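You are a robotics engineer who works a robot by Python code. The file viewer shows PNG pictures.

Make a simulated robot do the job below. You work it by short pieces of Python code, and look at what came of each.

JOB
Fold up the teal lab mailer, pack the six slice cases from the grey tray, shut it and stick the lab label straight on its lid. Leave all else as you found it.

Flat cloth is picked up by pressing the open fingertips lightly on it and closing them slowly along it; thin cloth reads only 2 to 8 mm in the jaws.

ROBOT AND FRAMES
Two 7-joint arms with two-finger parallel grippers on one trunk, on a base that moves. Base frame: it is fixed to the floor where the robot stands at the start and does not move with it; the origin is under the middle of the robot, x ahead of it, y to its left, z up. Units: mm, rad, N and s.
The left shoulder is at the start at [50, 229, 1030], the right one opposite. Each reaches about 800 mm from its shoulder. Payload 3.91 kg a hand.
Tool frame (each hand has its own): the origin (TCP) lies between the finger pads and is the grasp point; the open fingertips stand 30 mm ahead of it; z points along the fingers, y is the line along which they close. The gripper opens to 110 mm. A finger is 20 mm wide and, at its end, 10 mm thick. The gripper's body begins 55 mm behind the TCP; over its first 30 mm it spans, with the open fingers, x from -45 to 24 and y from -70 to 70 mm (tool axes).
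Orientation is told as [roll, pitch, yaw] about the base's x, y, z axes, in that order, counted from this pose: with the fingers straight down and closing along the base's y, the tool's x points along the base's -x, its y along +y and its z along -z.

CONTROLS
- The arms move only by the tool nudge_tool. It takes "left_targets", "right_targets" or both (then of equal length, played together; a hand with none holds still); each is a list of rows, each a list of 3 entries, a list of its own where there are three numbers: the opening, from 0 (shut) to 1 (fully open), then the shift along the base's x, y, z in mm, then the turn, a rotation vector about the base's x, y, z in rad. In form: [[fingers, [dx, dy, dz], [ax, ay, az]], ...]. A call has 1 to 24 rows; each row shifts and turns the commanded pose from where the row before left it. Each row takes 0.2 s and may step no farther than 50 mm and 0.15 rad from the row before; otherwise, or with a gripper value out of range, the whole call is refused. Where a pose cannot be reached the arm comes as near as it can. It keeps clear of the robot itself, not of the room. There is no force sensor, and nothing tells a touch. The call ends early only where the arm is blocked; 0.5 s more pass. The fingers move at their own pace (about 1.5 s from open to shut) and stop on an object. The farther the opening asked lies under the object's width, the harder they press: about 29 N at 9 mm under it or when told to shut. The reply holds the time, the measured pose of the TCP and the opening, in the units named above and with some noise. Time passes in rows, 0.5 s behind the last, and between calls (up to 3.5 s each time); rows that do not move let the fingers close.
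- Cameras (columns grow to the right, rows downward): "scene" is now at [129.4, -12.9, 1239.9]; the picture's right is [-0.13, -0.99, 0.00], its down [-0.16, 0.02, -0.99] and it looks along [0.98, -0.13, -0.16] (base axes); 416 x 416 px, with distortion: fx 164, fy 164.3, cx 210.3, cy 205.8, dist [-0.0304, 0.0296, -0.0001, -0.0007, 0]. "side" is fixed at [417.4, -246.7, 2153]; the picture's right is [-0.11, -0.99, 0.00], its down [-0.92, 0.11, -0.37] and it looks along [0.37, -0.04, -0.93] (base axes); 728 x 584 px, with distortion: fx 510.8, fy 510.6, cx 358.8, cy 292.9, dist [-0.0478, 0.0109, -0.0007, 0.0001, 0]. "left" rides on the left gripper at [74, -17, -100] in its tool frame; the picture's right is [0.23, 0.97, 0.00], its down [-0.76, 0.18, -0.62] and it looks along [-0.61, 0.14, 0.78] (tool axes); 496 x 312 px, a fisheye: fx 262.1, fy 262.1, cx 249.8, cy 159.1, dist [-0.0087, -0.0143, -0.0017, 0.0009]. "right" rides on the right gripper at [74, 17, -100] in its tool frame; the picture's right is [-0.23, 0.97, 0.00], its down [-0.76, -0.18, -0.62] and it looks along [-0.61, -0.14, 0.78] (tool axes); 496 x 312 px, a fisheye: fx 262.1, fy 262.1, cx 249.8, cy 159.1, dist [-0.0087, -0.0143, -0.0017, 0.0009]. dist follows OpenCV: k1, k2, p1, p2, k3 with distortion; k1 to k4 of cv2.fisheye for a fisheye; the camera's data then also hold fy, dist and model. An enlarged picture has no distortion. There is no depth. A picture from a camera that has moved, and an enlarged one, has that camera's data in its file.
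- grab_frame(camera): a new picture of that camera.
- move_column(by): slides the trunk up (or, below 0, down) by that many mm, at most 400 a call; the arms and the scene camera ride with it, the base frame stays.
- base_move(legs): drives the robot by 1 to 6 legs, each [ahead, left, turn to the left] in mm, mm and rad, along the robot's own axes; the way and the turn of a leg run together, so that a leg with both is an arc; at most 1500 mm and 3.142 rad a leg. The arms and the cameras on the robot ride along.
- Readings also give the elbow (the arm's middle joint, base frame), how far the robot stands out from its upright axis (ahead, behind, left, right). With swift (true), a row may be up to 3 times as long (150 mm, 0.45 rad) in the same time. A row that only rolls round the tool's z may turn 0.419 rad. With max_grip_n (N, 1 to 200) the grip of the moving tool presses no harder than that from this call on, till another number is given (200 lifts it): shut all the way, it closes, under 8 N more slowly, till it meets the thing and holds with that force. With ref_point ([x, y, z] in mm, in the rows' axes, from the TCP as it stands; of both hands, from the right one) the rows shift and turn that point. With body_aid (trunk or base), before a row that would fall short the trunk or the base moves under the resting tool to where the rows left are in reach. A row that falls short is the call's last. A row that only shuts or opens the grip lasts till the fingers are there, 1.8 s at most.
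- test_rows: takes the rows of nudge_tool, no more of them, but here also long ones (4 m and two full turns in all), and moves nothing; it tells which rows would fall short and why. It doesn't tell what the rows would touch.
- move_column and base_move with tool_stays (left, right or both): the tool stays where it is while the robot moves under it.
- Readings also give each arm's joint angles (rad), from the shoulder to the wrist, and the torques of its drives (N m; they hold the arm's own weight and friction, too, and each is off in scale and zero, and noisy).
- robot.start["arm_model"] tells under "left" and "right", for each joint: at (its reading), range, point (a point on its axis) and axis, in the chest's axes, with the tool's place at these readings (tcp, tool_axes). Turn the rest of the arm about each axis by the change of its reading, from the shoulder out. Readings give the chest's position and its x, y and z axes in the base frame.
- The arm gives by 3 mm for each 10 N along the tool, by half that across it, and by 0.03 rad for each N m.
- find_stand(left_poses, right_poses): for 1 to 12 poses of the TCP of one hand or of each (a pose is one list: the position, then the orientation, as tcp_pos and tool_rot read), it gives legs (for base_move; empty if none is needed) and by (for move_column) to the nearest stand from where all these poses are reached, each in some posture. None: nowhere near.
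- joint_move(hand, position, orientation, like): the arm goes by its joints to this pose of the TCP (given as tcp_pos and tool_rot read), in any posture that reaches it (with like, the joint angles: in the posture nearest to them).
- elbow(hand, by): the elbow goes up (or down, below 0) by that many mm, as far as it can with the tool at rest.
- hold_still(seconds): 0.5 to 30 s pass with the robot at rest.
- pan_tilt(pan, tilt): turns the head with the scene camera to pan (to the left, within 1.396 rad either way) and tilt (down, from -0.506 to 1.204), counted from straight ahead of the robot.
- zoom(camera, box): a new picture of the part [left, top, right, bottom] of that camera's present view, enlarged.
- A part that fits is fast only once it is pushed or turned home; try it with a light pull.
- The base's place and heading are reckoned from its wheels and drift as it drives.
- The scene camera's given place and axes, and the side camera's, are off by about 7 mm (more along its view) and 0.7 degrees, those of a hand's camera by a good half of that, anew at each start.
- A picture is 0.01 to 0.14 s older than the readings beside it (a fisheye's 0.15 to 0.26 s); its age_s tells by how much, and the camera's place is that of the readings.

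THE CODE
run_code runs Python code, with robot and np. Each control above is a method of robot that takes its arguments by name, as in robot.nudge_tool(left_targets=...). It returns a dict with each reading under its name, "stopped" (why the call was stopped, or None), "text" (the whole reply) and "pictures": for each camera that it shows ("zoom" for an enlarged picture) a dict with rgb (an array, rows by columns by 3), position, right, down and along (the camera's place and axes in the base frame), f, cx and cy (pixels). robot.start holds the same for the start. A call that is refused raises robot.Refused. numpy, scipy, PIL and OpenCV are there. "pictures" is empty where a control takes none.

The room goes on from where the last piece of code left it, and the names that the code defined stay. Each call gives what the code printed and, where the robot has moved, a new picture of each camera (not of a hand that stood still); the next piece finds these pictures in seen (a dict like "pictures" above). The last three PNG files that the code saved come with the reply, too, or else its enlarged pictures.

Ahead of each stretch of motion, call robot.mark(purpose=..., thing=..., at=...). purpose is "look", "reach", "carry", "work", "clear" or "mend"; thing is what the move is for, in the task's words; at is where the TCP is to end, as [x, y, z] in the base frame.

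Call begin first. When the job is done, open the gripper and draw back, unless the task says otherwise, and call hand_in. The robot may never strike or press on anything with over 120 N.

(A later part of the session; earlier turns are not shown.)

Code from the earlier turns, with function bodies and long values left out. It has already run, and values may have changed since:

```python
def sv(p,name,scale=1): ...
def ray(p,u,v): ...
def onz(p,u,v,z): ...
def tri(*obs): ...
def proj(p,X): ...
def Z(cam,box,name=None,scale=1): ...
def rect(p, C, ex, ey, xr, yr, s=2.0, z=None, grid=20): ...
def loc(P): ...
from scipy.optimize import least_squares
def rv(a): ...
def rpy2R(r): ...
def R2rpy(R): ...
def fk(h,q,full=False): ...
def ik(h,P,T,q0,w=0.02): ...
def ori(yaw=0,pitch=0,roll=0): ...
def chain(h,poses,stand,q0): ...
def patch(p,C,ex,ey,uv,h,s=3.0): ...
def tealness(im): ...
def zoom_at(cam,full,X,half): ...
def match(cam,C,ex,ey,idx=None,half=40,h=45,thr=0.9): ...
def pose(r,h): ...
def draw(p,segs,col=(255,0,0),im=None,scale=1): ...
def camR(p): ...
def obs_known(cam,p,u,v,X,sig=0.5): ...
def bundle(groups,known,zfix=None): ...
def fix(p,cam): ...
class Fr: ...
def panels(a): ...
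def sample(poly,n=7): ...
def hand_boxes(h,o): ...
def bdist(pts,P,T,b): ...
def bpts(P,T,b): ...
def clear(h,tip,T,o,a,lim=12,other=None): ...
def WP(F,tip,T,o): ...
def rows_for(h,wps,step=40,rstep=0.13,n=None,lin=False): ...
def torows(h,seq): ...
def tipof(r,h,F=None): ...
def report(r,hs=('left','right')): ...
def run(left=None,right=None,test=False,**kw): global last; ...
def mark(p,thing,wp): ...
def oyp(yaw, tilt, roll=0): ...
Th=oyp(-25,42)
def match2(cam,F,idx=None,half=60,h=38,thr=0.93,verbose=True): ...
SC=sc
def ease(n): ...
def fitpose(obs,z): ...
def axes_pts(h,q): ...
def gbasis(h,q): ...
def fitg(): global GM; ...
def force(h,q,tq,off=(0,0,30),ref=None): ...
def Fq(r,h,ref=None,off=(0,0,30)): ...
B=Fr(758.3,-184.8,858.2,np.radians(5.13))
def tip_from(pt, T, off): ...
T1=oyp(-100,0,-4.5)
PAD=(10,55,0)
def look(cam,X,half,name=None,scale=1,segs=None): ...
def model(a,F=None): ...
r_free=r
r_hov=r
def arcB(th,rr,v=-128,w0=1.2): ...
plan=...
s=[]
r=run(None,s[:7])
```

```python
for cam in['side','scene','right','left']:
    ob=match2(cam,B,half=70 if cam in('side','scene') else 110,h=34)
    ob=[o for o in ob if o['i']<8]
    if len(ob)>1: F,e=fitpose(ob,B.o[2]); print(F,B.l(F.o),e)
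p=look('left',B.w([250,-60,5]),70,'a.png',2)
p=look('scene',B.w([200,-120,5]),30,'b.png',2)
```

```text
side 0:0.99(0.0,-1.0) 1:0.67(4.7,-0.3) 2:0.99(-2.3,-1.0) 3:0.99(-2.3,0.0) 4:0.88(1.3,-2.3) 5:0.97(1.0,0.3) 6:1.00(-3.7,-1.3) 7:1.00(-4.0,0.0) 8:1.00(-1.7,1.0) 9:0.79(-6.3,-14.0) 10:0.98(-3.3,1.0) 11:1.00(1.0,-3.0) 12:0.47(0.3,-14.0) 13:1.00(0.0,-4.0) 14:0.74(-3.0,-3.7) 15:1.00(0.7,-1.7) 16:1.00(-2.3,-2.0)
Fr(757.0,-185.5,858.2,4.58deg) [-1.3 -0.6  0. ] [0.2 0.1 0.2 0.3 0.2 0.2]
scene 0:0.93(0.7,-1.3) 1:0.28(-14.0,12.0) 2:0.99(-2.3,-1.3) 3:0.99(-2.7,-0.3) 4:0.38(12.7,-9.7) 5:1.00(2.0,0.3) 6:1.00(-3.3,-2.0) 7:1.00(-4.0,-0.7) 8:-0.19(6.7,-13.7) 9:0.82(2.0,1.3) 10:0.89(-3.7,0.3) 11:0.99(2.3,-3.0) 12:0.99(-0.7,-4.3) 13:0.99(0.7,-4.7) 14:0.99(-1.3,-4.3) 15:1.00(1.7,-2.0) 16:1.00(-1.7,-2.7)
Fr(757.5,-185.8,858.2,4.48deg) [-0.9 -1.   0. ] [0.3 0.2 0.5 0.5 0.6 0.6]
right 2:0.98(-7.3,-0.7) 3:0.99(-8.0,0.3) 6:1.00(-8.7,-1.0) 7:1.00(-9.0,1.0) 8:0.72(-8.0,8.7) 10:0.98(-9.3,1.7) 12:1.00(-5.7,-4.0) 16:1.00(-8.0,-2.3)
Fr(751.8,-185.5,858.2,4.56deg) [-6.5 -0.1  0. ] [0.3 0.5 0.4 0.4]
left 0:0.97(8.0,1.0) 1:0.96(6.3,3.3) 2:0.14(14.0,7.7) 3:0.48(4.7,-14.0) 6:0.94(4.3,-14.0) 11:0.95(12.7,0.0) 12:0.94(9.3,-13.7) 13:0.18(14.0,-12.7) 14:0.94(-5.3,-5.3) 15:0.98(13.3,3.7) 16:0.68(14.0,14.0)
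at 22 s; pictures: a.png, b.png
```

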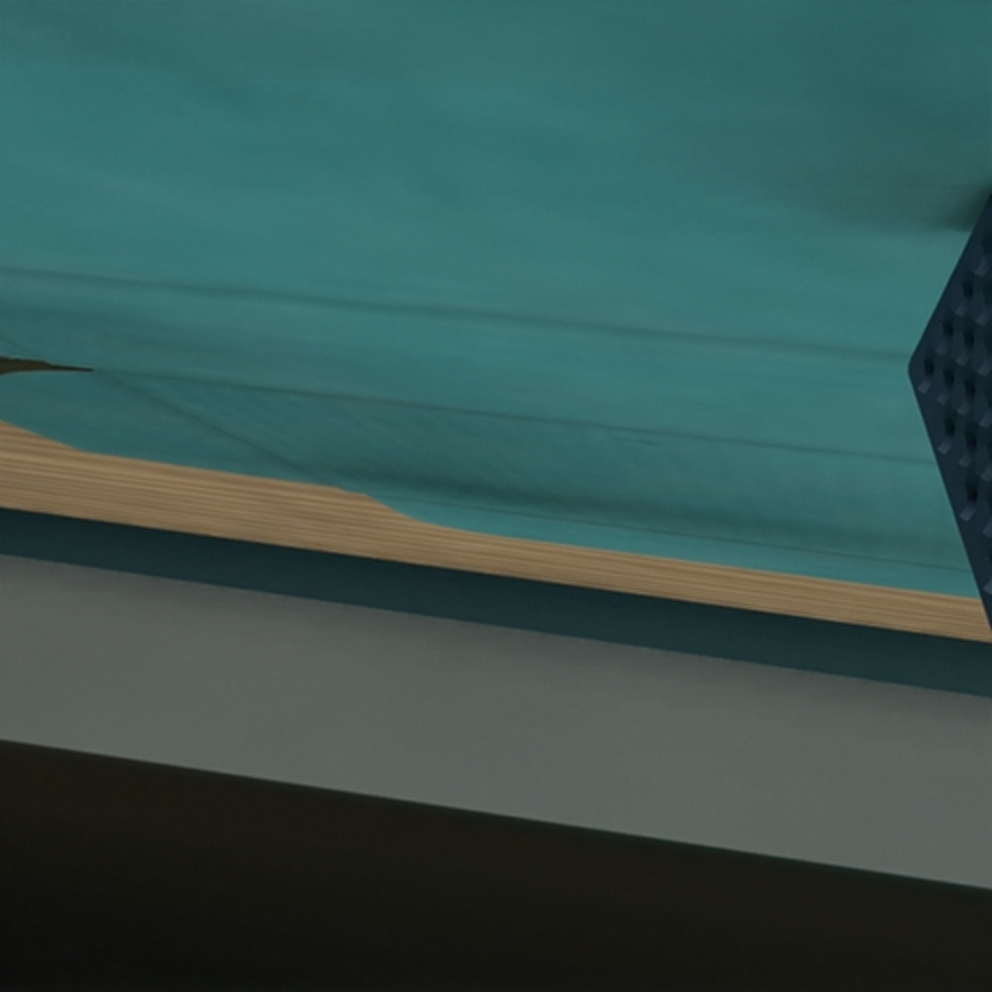

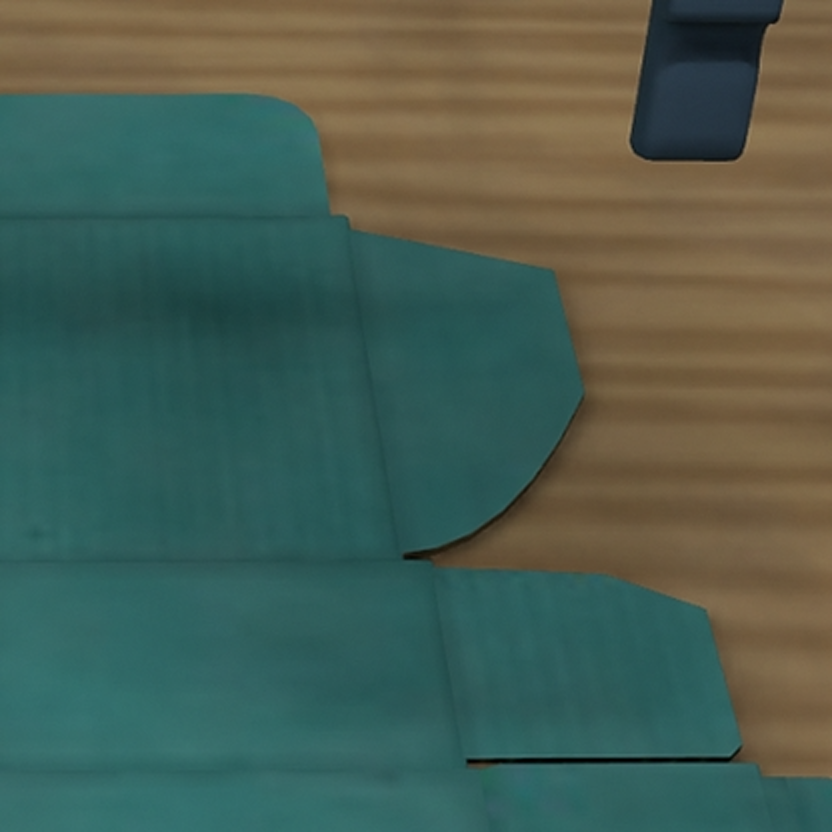

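```python
B=Fr(757.2,-185.6,858.2,np.radians(4.55))
def orh(yaw,tilt,roll):
    # hand yawed; tilt: top leans toward the +y finger; roll: turn about the closing axis
    T=ori(yaw); return T@rv(np.radians([tilt,0,0]))@rv(np.radians([0,roll,0]))
T2=orh(-105,3.5,0); print((T2*10).round(1),(oyp(-105,0,-3.5)*10).round(1)); print((orh(-110,10,25)*10).round(1))
P=lambda p,T=T2:WP(B,tip_from(p,T,PAD),T,110)
s=rows_for('right',[P((283,-128,60)),P((288,-128,22))],step=38)+[P((288,-128,8)),P((287,-128,1)),P((284,-128,-1.3)),P((280,-128,-1.3)),P((276.5,-128,-1.3))]
_=run(None,s,test=True)
```

```text
[[  2.6   9.6  -0.6]
 [  9.7  -2.6   0.2]
 [  0.   -0.6 -10. ]] [[  2.6   9.6  -0.6]
 [  9.7  -2.6   0.2]
 [  0.   -0.6 -10. ]]
[[ 3.8  9.3 -0. ]
 [ 8.3 -3.4  4.5]
 [ 4.2 -1.7 -8.9]]
every row is in reach
at 22 s; pictures: scene, side
```

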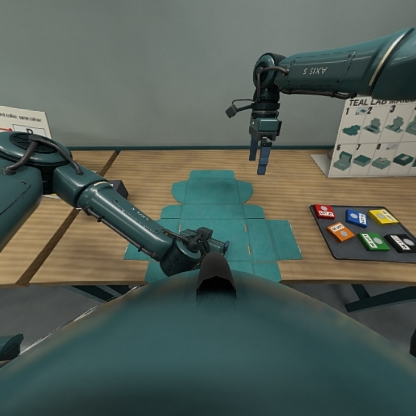

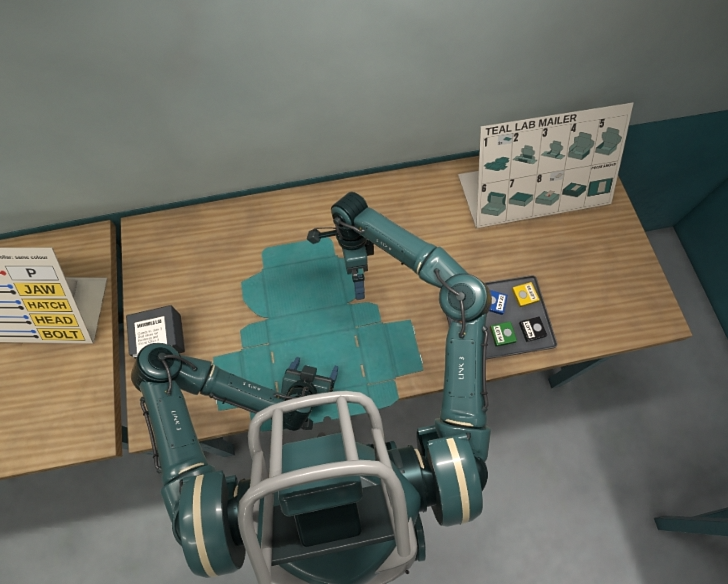

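```python
mark('mend','back wall and lid: take the edge again',s[-1])
r=run(None,s)
print(Fq(r,'left',r_free),Fq(r,'right',r_hov,(0,60,30)))
p=look('right',B.w([280,-135,3]),42,'a.png',1.5)
p=look('left',B.w([230,-120,10]),42,'b.png',1.5)
```

```text
t 24.4 rows 10
left tip [-7.3  1.9 11.3] err [-1.4  1.3  7.8] rot err [-0.4 -1.1 -0.1] open 89.7 q [1.53, 0.3, -2.16, 2.27, 0.35, -1.32, 1.92] elb [-32. 308. 301.] tq [8.18, 0.58, 1.73, -1.55, 1.11, 0.5, 0.2]
right tip [ 222.5 -123.6    4.3] err [ 1.6 -0.1  2.3] rot err [-0.  -1.3  0.2] open 110.0 q [1.58, 0.16, -2.1, 0.77, -1.13, 1.25, -0.79] elb [ -22. -256.  319.] tq [15.03, -0.01, 3.22, 0.64, 0.92, 1.75, 0.03]
[-4.2  2.3 18.5] [8.8 0.4 2.9]
at 24 s; pictures: scene, right, side, a.png, b.png
```

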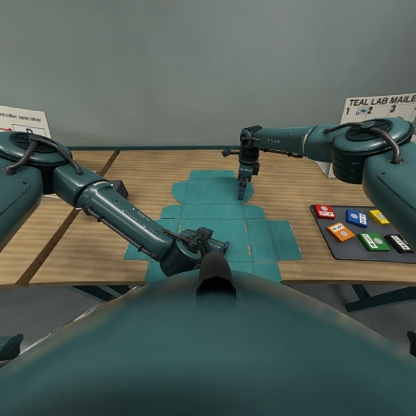

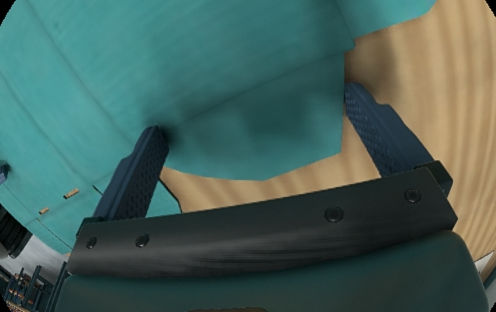

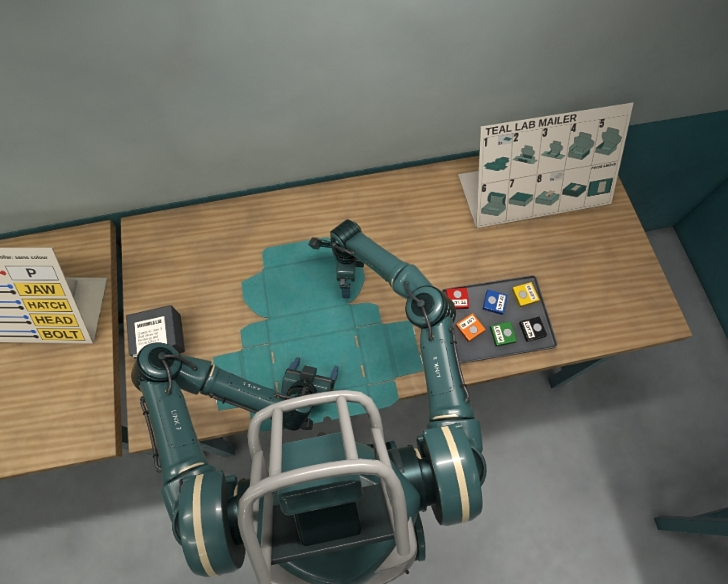

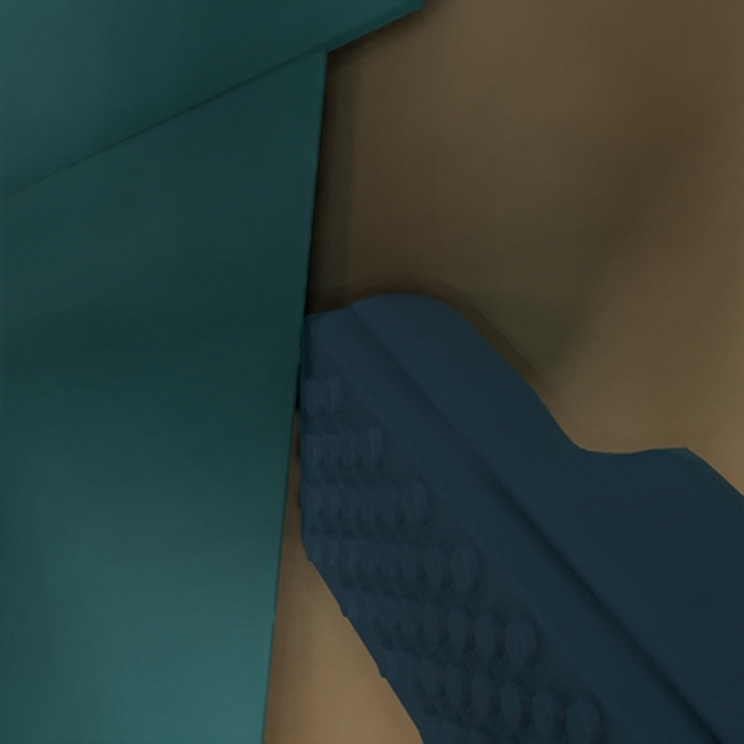

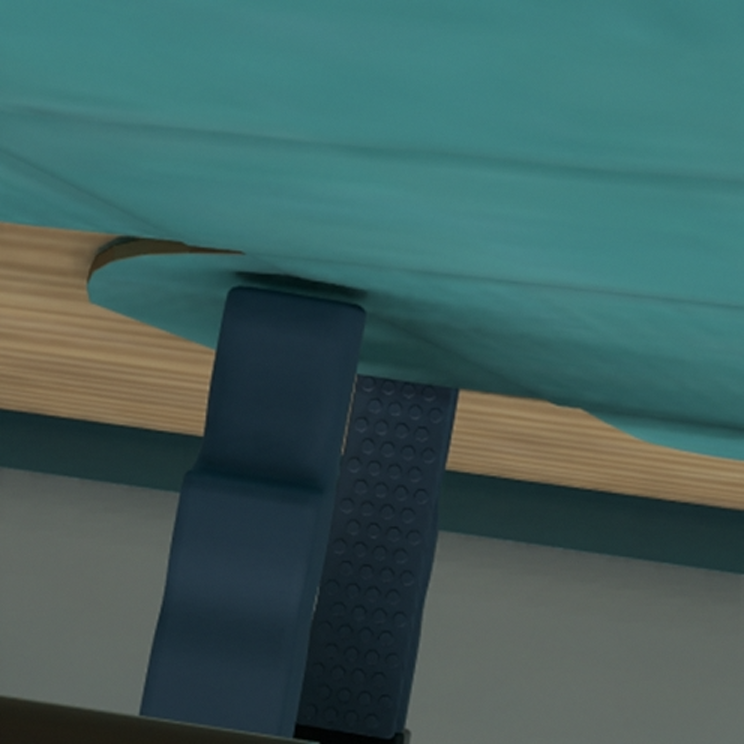

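```python
plan=[(2.5,200.6,4.5,-105,6.5),(9,201.3,6.5,-106.5,13),(19,202,9,-107.5,19.5),(31,202.3,12,-107.5,25),(43,202,16,-105,28),(55,200,17,-101,28),(66,197,15,-97,28),(76,194,13,-93,28)]
s=[]
for th,rr,tl,yw,ro in plan:
    T=orh(yw,tl,ro); t=tip_from(arcB(th,rr,w0=0),T,PAD); s.append(WP(B,t,T,110))
    print(th,(t-220*T[:,2]).round(),clear('right',t,T,110,dict(B=th-min(6,th/3),L=min(9,th/2)),lim=8))
rows=torows('right',s); print([(round(np.linalg.norm(x[1])),round(np.linalg.norm(x[2]),2)) for x in rows])
rt=robot.test_rows(right_targets=rows); print(rt['text'])
if 'every row' in rt['text']:
    mark('work','back wall and lid: fold up',s[-1])
    r=run(None,s)
    print(Fq(r,'left',r_free),Fq(r,'right',r_hov,(0,60,30)))
    p=look('right',B.w(arcB(76,200)),70,'a.png',1.2)
    p=look('scene',B.w([100,-40,120]),90,'b.png',2,model(dict(B=70,L=9)))
```

```text
2.5 [ 231. -152.  230.] ['fA-Dr -4', 'fA-table 5.7']
9 [ 229. -176.  248.] ['fA-Dr -4']
19 [ 221. -200.  276.] ['fA-Dr -4']
31 [ 206. -221.  307.] ['fA-Dr -4']
43 [ 194. -236.  335.] ['fA-Dr -4']
55 [ 172. -239.  361.] ['fA-Dr -4']
66 [ 139. -239.  377.] ['fA-Dr -4']
76 [ 106. -239.  385.] ['fA-Dr -3']
[(10, np.float64(0.11)), (23, np.float64(0.12)), (35, np.float64(0.12)), (43, np.float64(0.11)), (43, np.float64(0.09)), (42, np.float64(0.07)), (38, np.float64(0.08)), (34, np.float64(0.08))]
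every row is in reach
t 26.5 rows 8
left tip [-7.7  1.7 11.2] err [-1.9  1.1  7.7] rot err [-0.5 -1.  -0.2] open 89.7 q [1.54, 0.3, -2.15, 2.28, 0.36, -1.32, 1.92] elb [-26. 311. 299.] tq [8.34, 0.25, 2.33, -1.51, 1.12, 0.04, 0.24]
right tip [  66.  -132.9  195.1] err [-2.1  1.  -0.9] rot err [ 0.2 -0.4  0. ] open 110.0 q [1.92, 0.82, -1.86, 1.66, -0.84, 1.3, -0.75] elb [-119. -439.  391.] tq [13.63, -2.1, 6.59, -1.16, 0.7, 0.05, -0.17]
[-3.7  0.4 16.2] [ 1.7 -0.3  0.6]
at 26 s; pictures: scene, right, side, a.png, b.png
```

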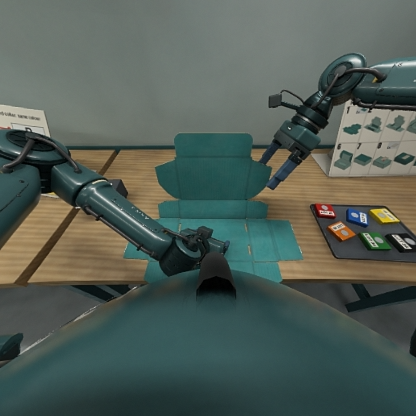

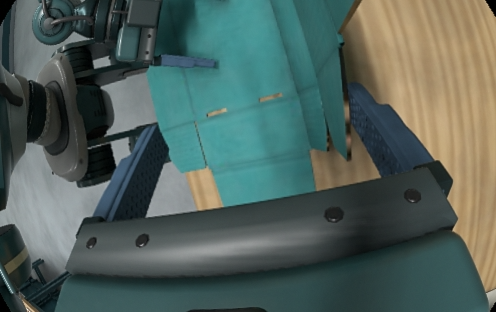

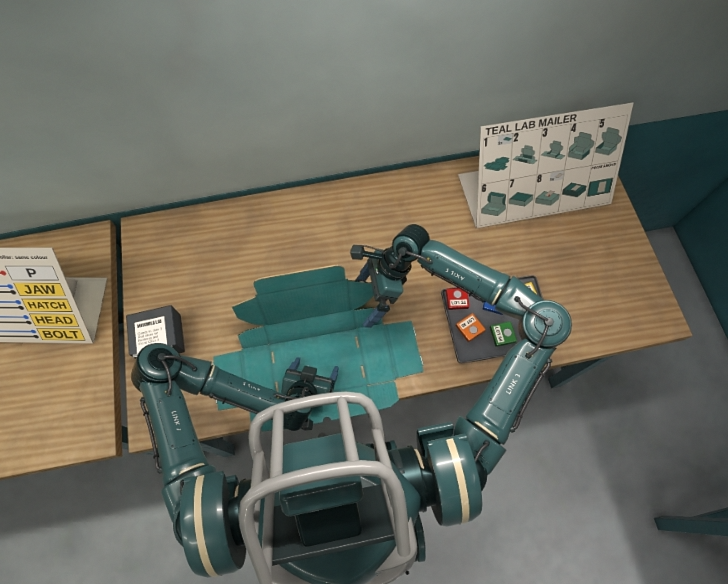

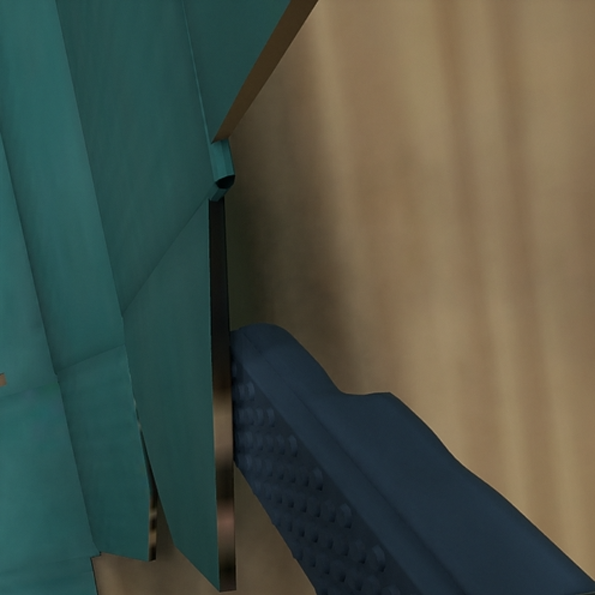

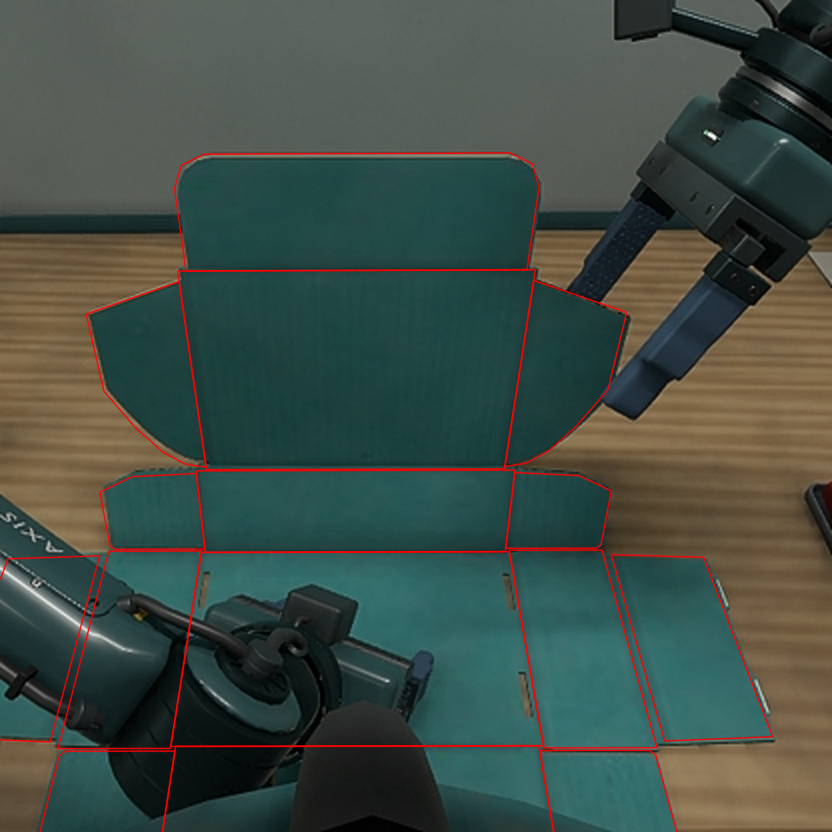

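```python
def pt3(name,xy,a,side=0):
    # point of a panel given in flat (unscaled) coordinates; side +1 inner face, -1 outer face
    f=panels({})[name]; g=panels(a)[name]; A=np.c_[f[:,:2],np.ones(len(f))]
    M=np.linalg.lstsq(A,g,rcond=None)[0]; n=np.cross(M[0],M[1])
    return np.array([xy[0]*SC,xy[1]*SC,1])@M+n*1.5*side
def fitang(obs,free,a0,F=None,pose_free=False):
    F=F or B
    def un(x):
        a=dict(a0); a.update({k:x[i] for i,k in enumerate(free)})
        return a,(F.moved(x[-3],x[-2],np.radians(x[-1])) if pose_free else F)
    def f(x):
        a,Fx=un(x); rs=[0.01*(x[:len(free)]-x0[:len(free)])]
        for p,u,v,nm,xy,sd in obs:
            o,d=ray(p,u,v); X=Fx.w(pt3(nm,xy,a,sd))-o; rs.append(X-d*(X@d))
        return np.concatenate(rs)
    x0=np.r_[[a0.get(k,0.) for k in free],[0,0,0] if pose_free else []].astype(float)
    s=least_squares(f,x0); a,Fx=un(s.x)
    print({k:round(float(a[k]),1) for k in free},Fx if pose_free else '','res',np.linalg.norm(s.fun[len(free):].reshape(-1,3),axis=1))
    return a,Fx
ps=p
pd=look('side',B.w([100,0,100]),90,'a.png',1.5,model(dict(B=70,L=9)))
pr=look('right',B.w([80,-140,60]),80,'b.png',1.5,model(dict(B=70,L=9)))
```

```text
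at 26 s; pictures: a.png, b.png
```

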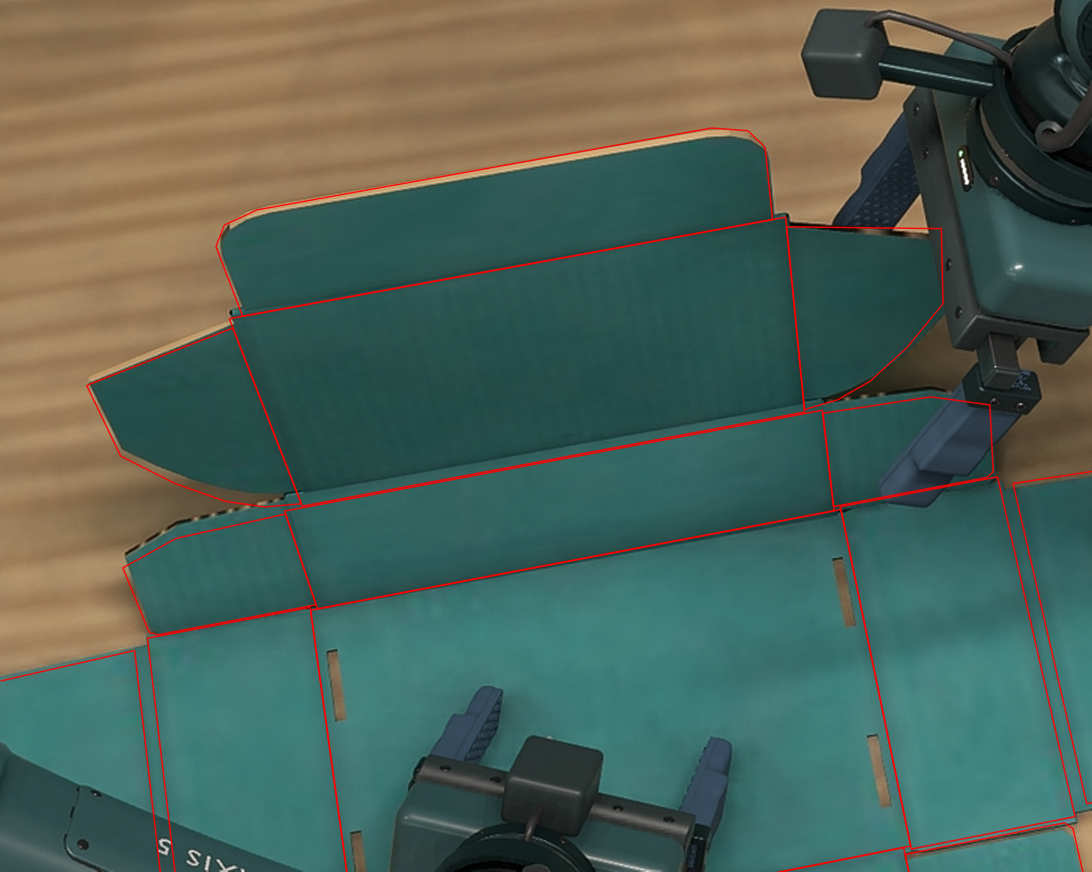

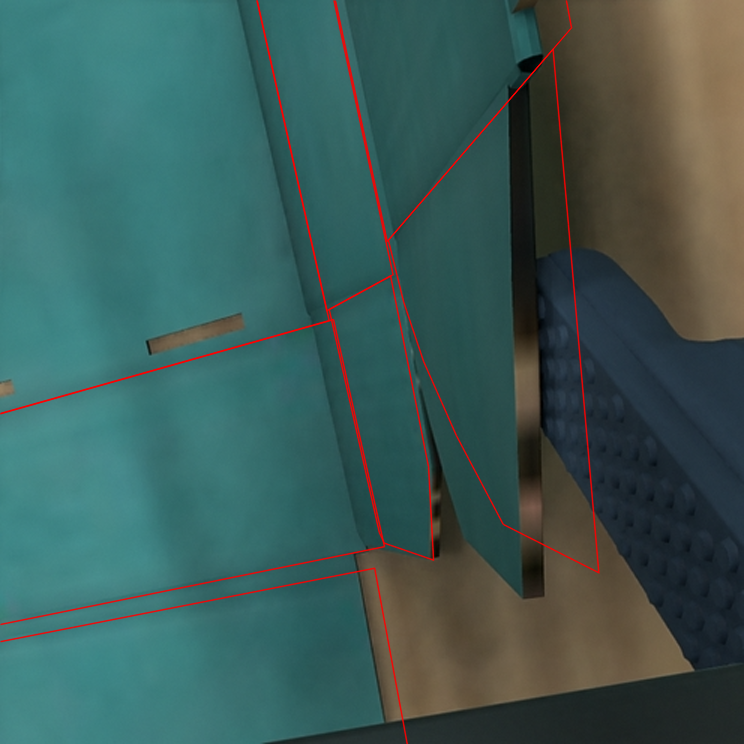

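```python
def backplan(plan):
    s=[]
    for th,rr,tl,yw,ro in plan:
        T=orh(yw,tl,ro); t=tip_from(arcB(th,rr,w0=0),T,PAD); s.append(WP(B,t,T,110))
        print(th,(t-220*T[:,2]).round(),clear('right',t,T,110,dict(B=th-11,L=18),lim=8,other=('left',(-7,1,11),Th,90)))
    return s
s=backplan([(83,191,10,-91,28),(91,189,7,-90,28),(99,188,4,-90,28),(106,187,2,-90,28)])
mark('work','back wall and lid: fold up',s[-1])
r=run(None,s)
print(Fq(r,'left',r_free),Fq(r,'right',r_hov,(0,60,30)))
A=dict(B=95,L=18)
pd=look('side',B.w([50,0,100]),90,'a.png',1.5,model(A))
ps=look('scene',B.w([50,0,140]),110,'b.png',2,model(A))
```

```text
83 [  76. -240.  386.] ['fA-Dr -1']
91 [  41. -240.  384.] ['fA-Dr -1', 'fA2-Dr 7']
99 [   5. -240.  379.] ['fA-Dr -2', 'fA2-Dr 7']
106 [ -24. -240.  371.] ['fA-Dr -2', 'fA2-Dr 7']
t 27.9 rows 4
left tip [-7.7  1.7 11.2] err [-1.9  1.1  7.7] rot err [-0.5 -1.  -0.2] open 89.7 q [1.53, 0.3, -2.16, 2.27, 0.35, -1.32, 1.92] elb [-27. 309. 300.] tq [8.4, 0.44, 2.11, -1.25, 1.06, 0.34, 0.19]
right tip [ -33.1 -138.   178.5] err [-2.7 -1.1  1.5] rot err [ 0.4 -0.2  0.1] open 110.0 q [2.0, 1.11, -1.89, 2.21, -1.09, 1.11, -0.58] elb [-190. -496.  382.] tq [9.59, -2.41, 5.56, -0.66, 0.28, -0.34, -0.08]
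[-3.4  1.4 16.7] [0.6 0.1 0.7]
at 28 s; pictures: scene, right, side, a.png, b.png
```

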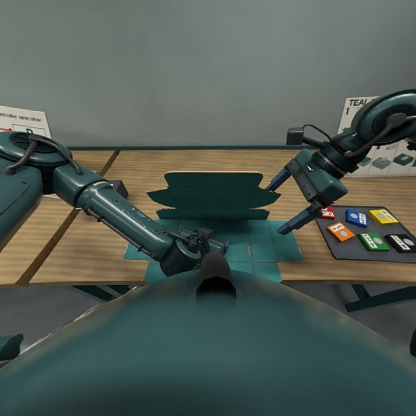

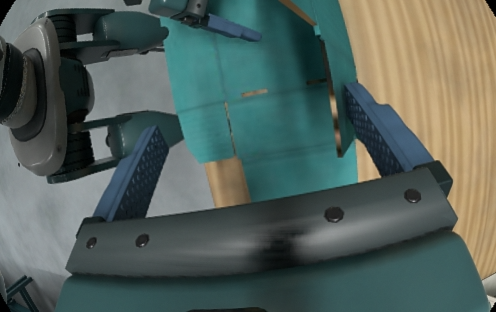

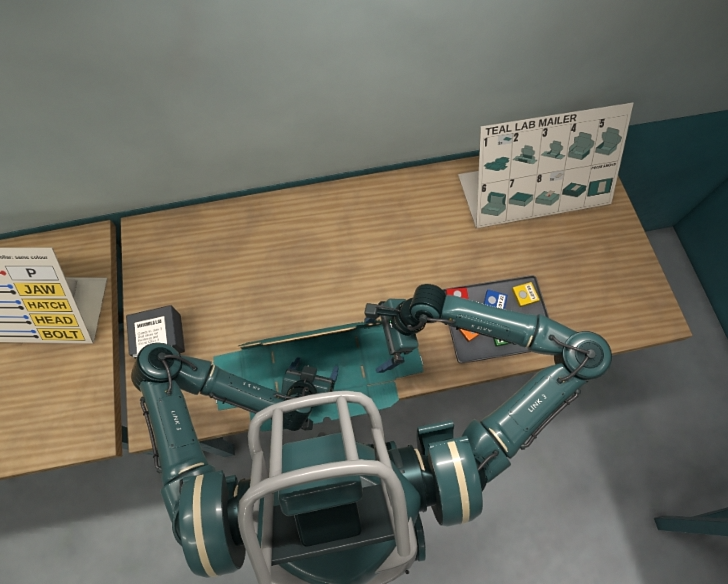

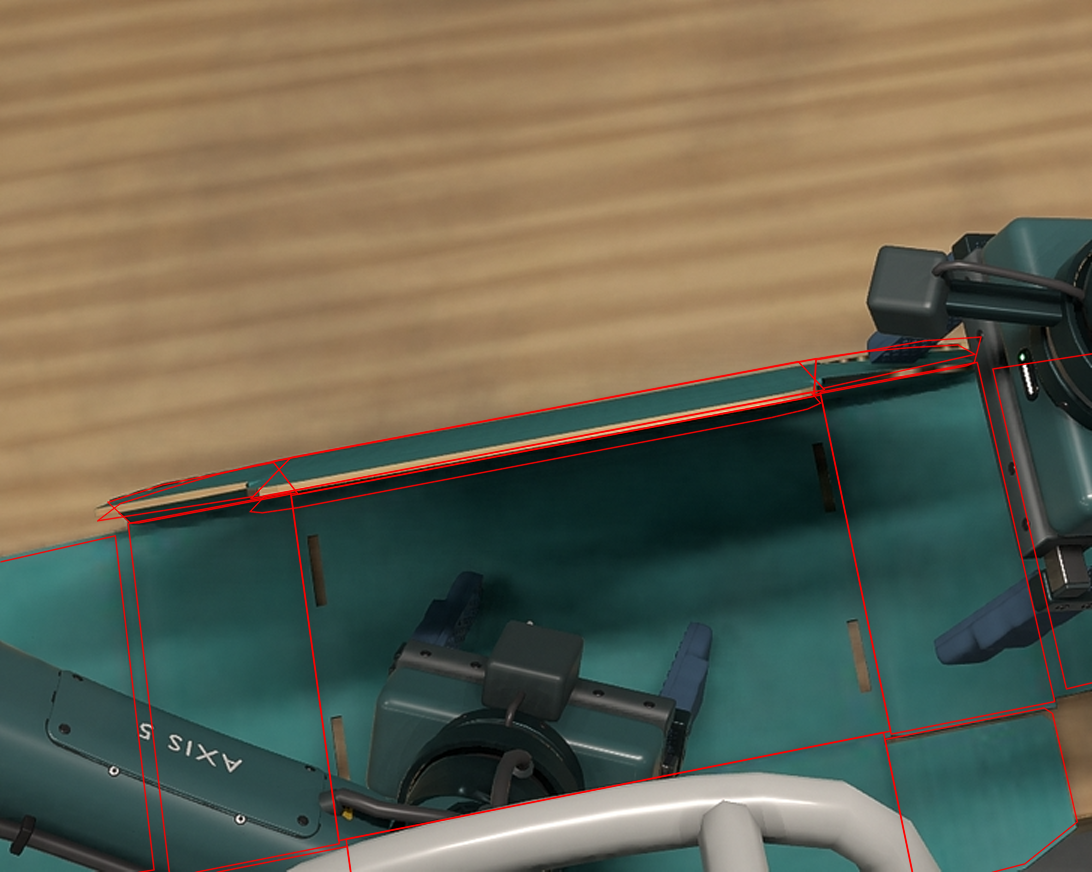

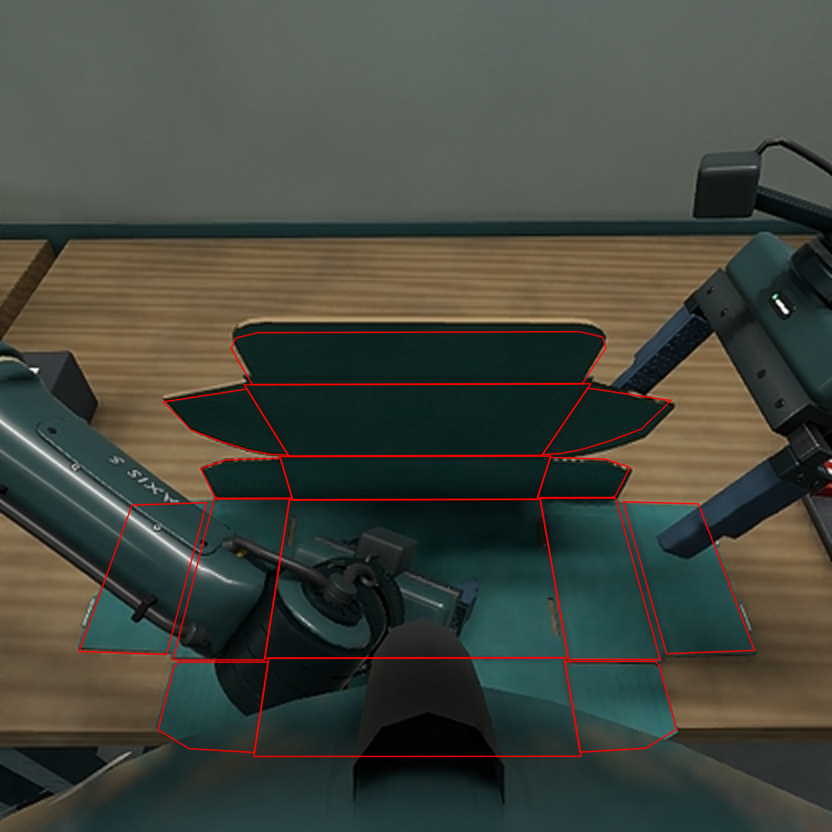

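```python
s=backplan([(113,186,0,-90,28),(119,185,0,-90,28),(123,184,0,-90,28),(123,184,0,-90,28),(116,185,0,-90,28),(106,187,0,-90,28),(96,189,0,-90,28),(86,191,0,-90,28)])
print(clear('left',(-7.7,1.7,11),Th,90,dict(B=113,L=17),lim=20))
mark('work','back wall and lid: fold up',s[2])
r=run(None,s)
print(Fq(r,'left',r_free),Fq(r,'right',r_hov,(0,60,30)))
A=dict(B=89,L=0)
pd=look('side',B.w([50,0,100]),90,'a.png',1.5,model(A))
ps=look('scene',B.w([50,0,140]),110,'b.png',2,model(A))
```

```text
113 [ -51. -240.  361.] ['fA-Dr -1', 'fA2-Dr 7']
119 [ -68. -240.  351.] ['fA-Dr -3', 'fA2-Dr 7']
123 [ -79. -240.  344.] ['fA-Dr -4', 'fA2-Dr 7']
123 [ -79. -240.  344.] ['fA-Dr -4', 'fA2-Dr 7']
116 [ -60. -240.  356.] ['fA-Dr -2', 'fA2-Dr 7']
106 [ -30. -240.  369.] ['fA-Dr -2', 'fA2-Dr 6']
96 [   1. -240.  378.] ['fA-Dr -1', 'fA2-Dr 7']
86 [  35. -240.  380.] ['fA-Dr -1']
['fA-base 1', 'fA-table 4.3', 'fB-base 3', 'fB-table 4.3', 'fA2-base 20', 'fB2-base 20', 'body-L 13', 'wrist-L 17', 'wrist-T 13']
t 30.5 rows 8
left tip [-7.6  1.7 11.2] err [-1.8  1.   7.7] rot err [-0.5 -1.  -0.2] open 89.7 q [1.54, 0.3, -2.15, 2.28, 0.37, -1.32, 1.92] elb [-27. 309. 303.] tq [8.35, 0.7, 2.13, -1.47, 1.05, 0.18, 0.18]
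right tip [  32.4 -138.3  188.1] err [-2.1 -1.4  2.2] rot err [0.2 0.2 0.2] open 110.0 q [1.97, 0.98, -1.86, 1.96, -1.03, 1.15, -0.71] elb [-159. -471.  385.] tq [12.08, -1.2, 6.6, -1.75, 0.24, -0.4, -0.14]
[-3.8  1.  16.6] [ 0.3  1.1 -0.7]
at 31 s; pictures: scene, right, side, a.png, b.png
```

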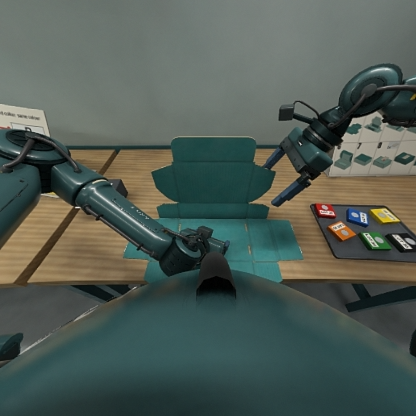

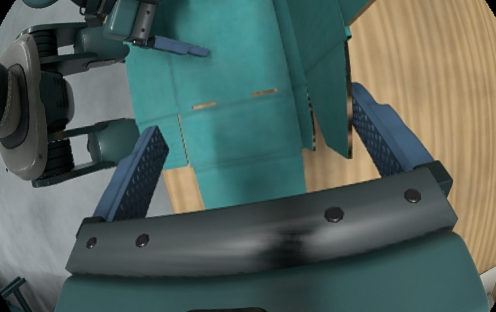

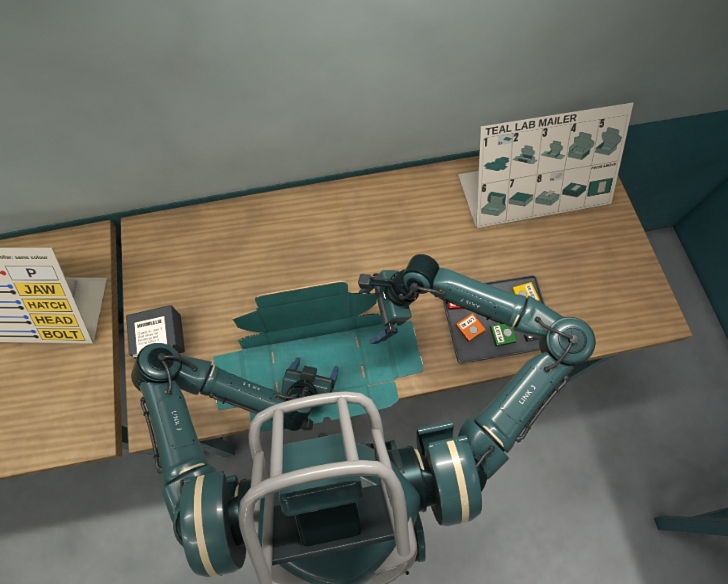

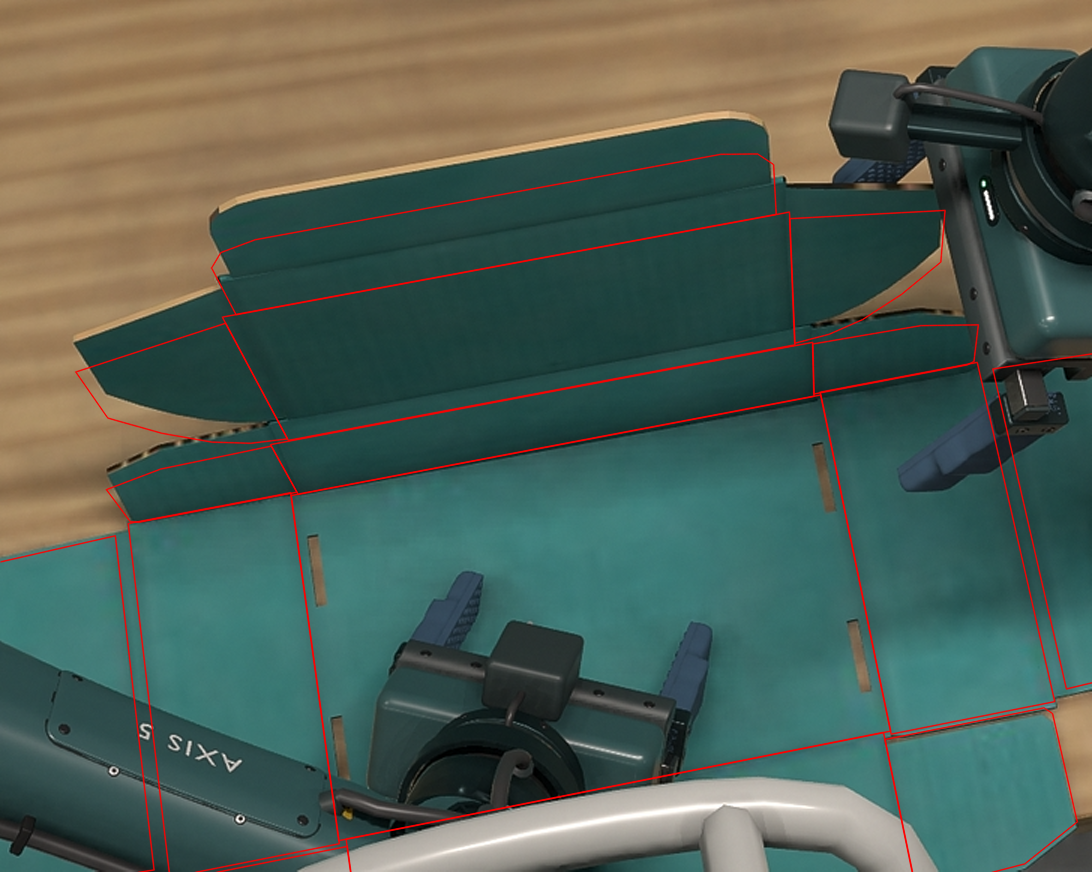

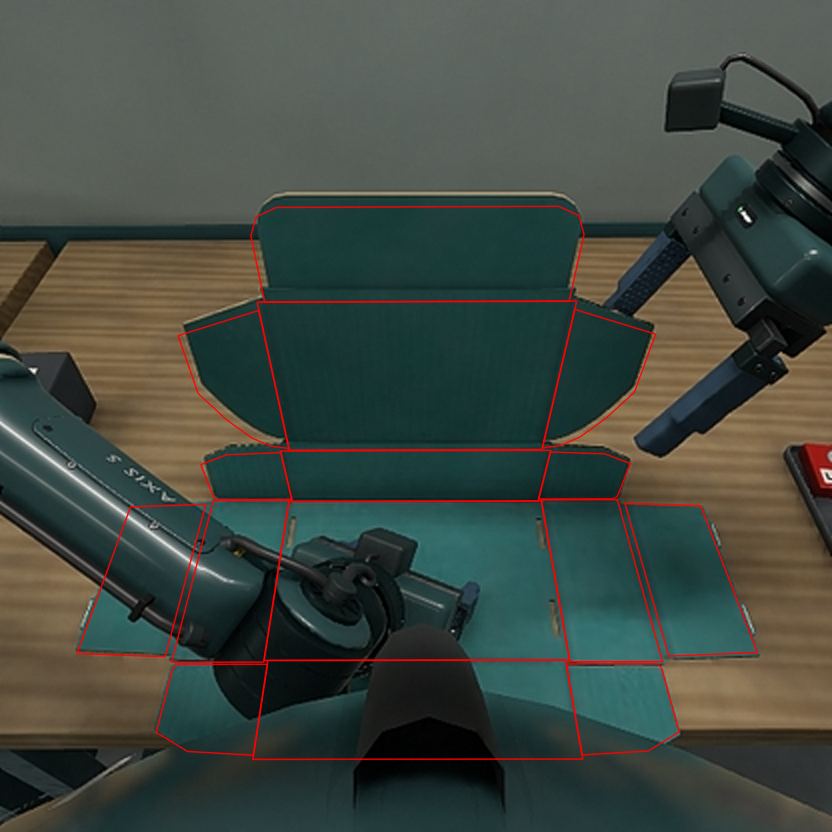

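```python
ob=[(pd,107/1.5,469/1.5,'eBl',(127,184),0),(pd,76/1.5,340/1.5,'Dl',(263,165.3),0),(pd,218/1.5,277/1.5,'L',(290,105.5),0),(pd,784/1.5,180/1.5,'L',(290,-105.5),0),(pd,272/1.5,422/1.5,'L',(145,105.5),0),
(ps,184/2,325/2,'Dl',(263,165.3),0),(ps,260/2,290/2,'L',(290,105.5),0),(ps,575/2,290/2,'L',(290,-105.5),0),(ps,203/2,457/2,'eBl',(127,184),0),(ps,628/2,457/2,'eBr',(127,-184),0)]
A,_=fitang(ob,['B','L'],A)
pr=look('right',B.w([90,-138,190]),50,'a.png',1.5)
```

```text
{'B': 80.9, 'L': 6.6}  res [2.  1.6 2.  1.2 5.4 1.4 0.3 2.3 1.  0.8]
at 31 s; pictures: a.png
```

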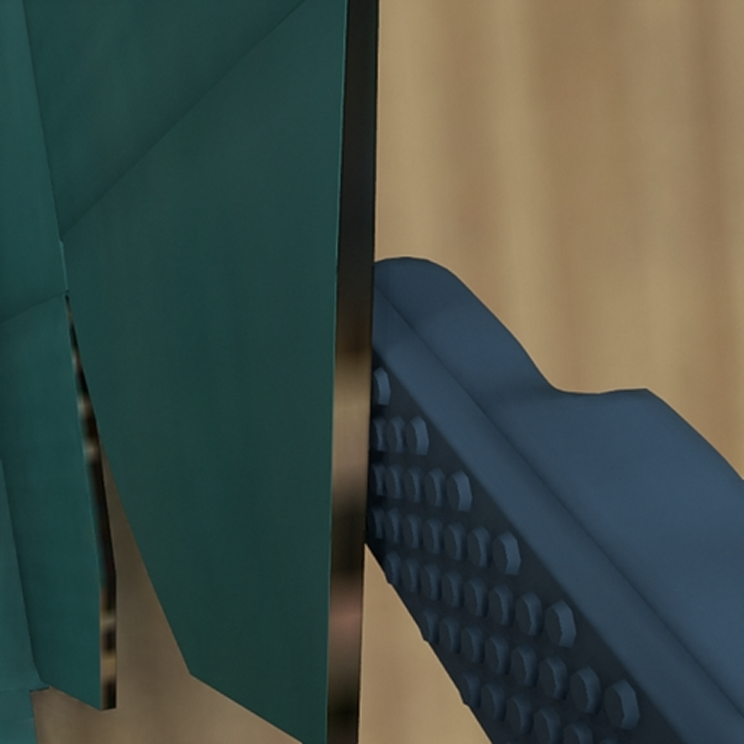

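```python
s=backplan([(80,191,3,-90,28),(74,191,6,-90,28),(69,191,8,-90,28)])
mark('work','back wall and lid: let it spring back',s[-1])
r=run(None,s)
print(Fq(r,'left',r_free),Fq(r,'right',r_hov,(0,60,30)))
A=dict(B=72,L=0)
pd=look('side',B.w([100,0,100]),90,'a.png',1.5,model(A))
ps=look('scene',B.w([100,0,140]),90,'b.png',2,model(A))
```

```text
80 [  64. -240.  380.] ['fA-Dr -0']
74 [  94. -240.  378.] ['fA-Dr -1']
69 [ 117. -240.  374.] ['fA-Dr -1']
t 31.6 rows 3
left tip [-7.6  1.6 11.2] err [-1.8  0.9  7.7] rot err [-0.5 -1.  -0.1] open 89.7 q [1.54, 0.3, -2.15, 2.27, 0.36, -1.32, 1.92] elb [-27. 308. 304.] tq [8.14, 0.75, 2.08, -1.53, 0.95, 0.35, 0.16]
right tip [  87.4 -135.8  182.4] err [-2.2  1.   1.1] rot err [-0.   0.2  0.3] open 110.0 q [1.88, 0.79, -1.85, 1.61, -0.89, 1.28, -0.85] elb [-112. -433.  390.] tq [15.54, -0.51, 6.81, -1.34, 0.23, -0.38, -0.08]
[-4.3  2.  17.3] [-0.4  0.9 -0.6]
at 32 s; pictures: scene, right, side, a.png, b.png
```

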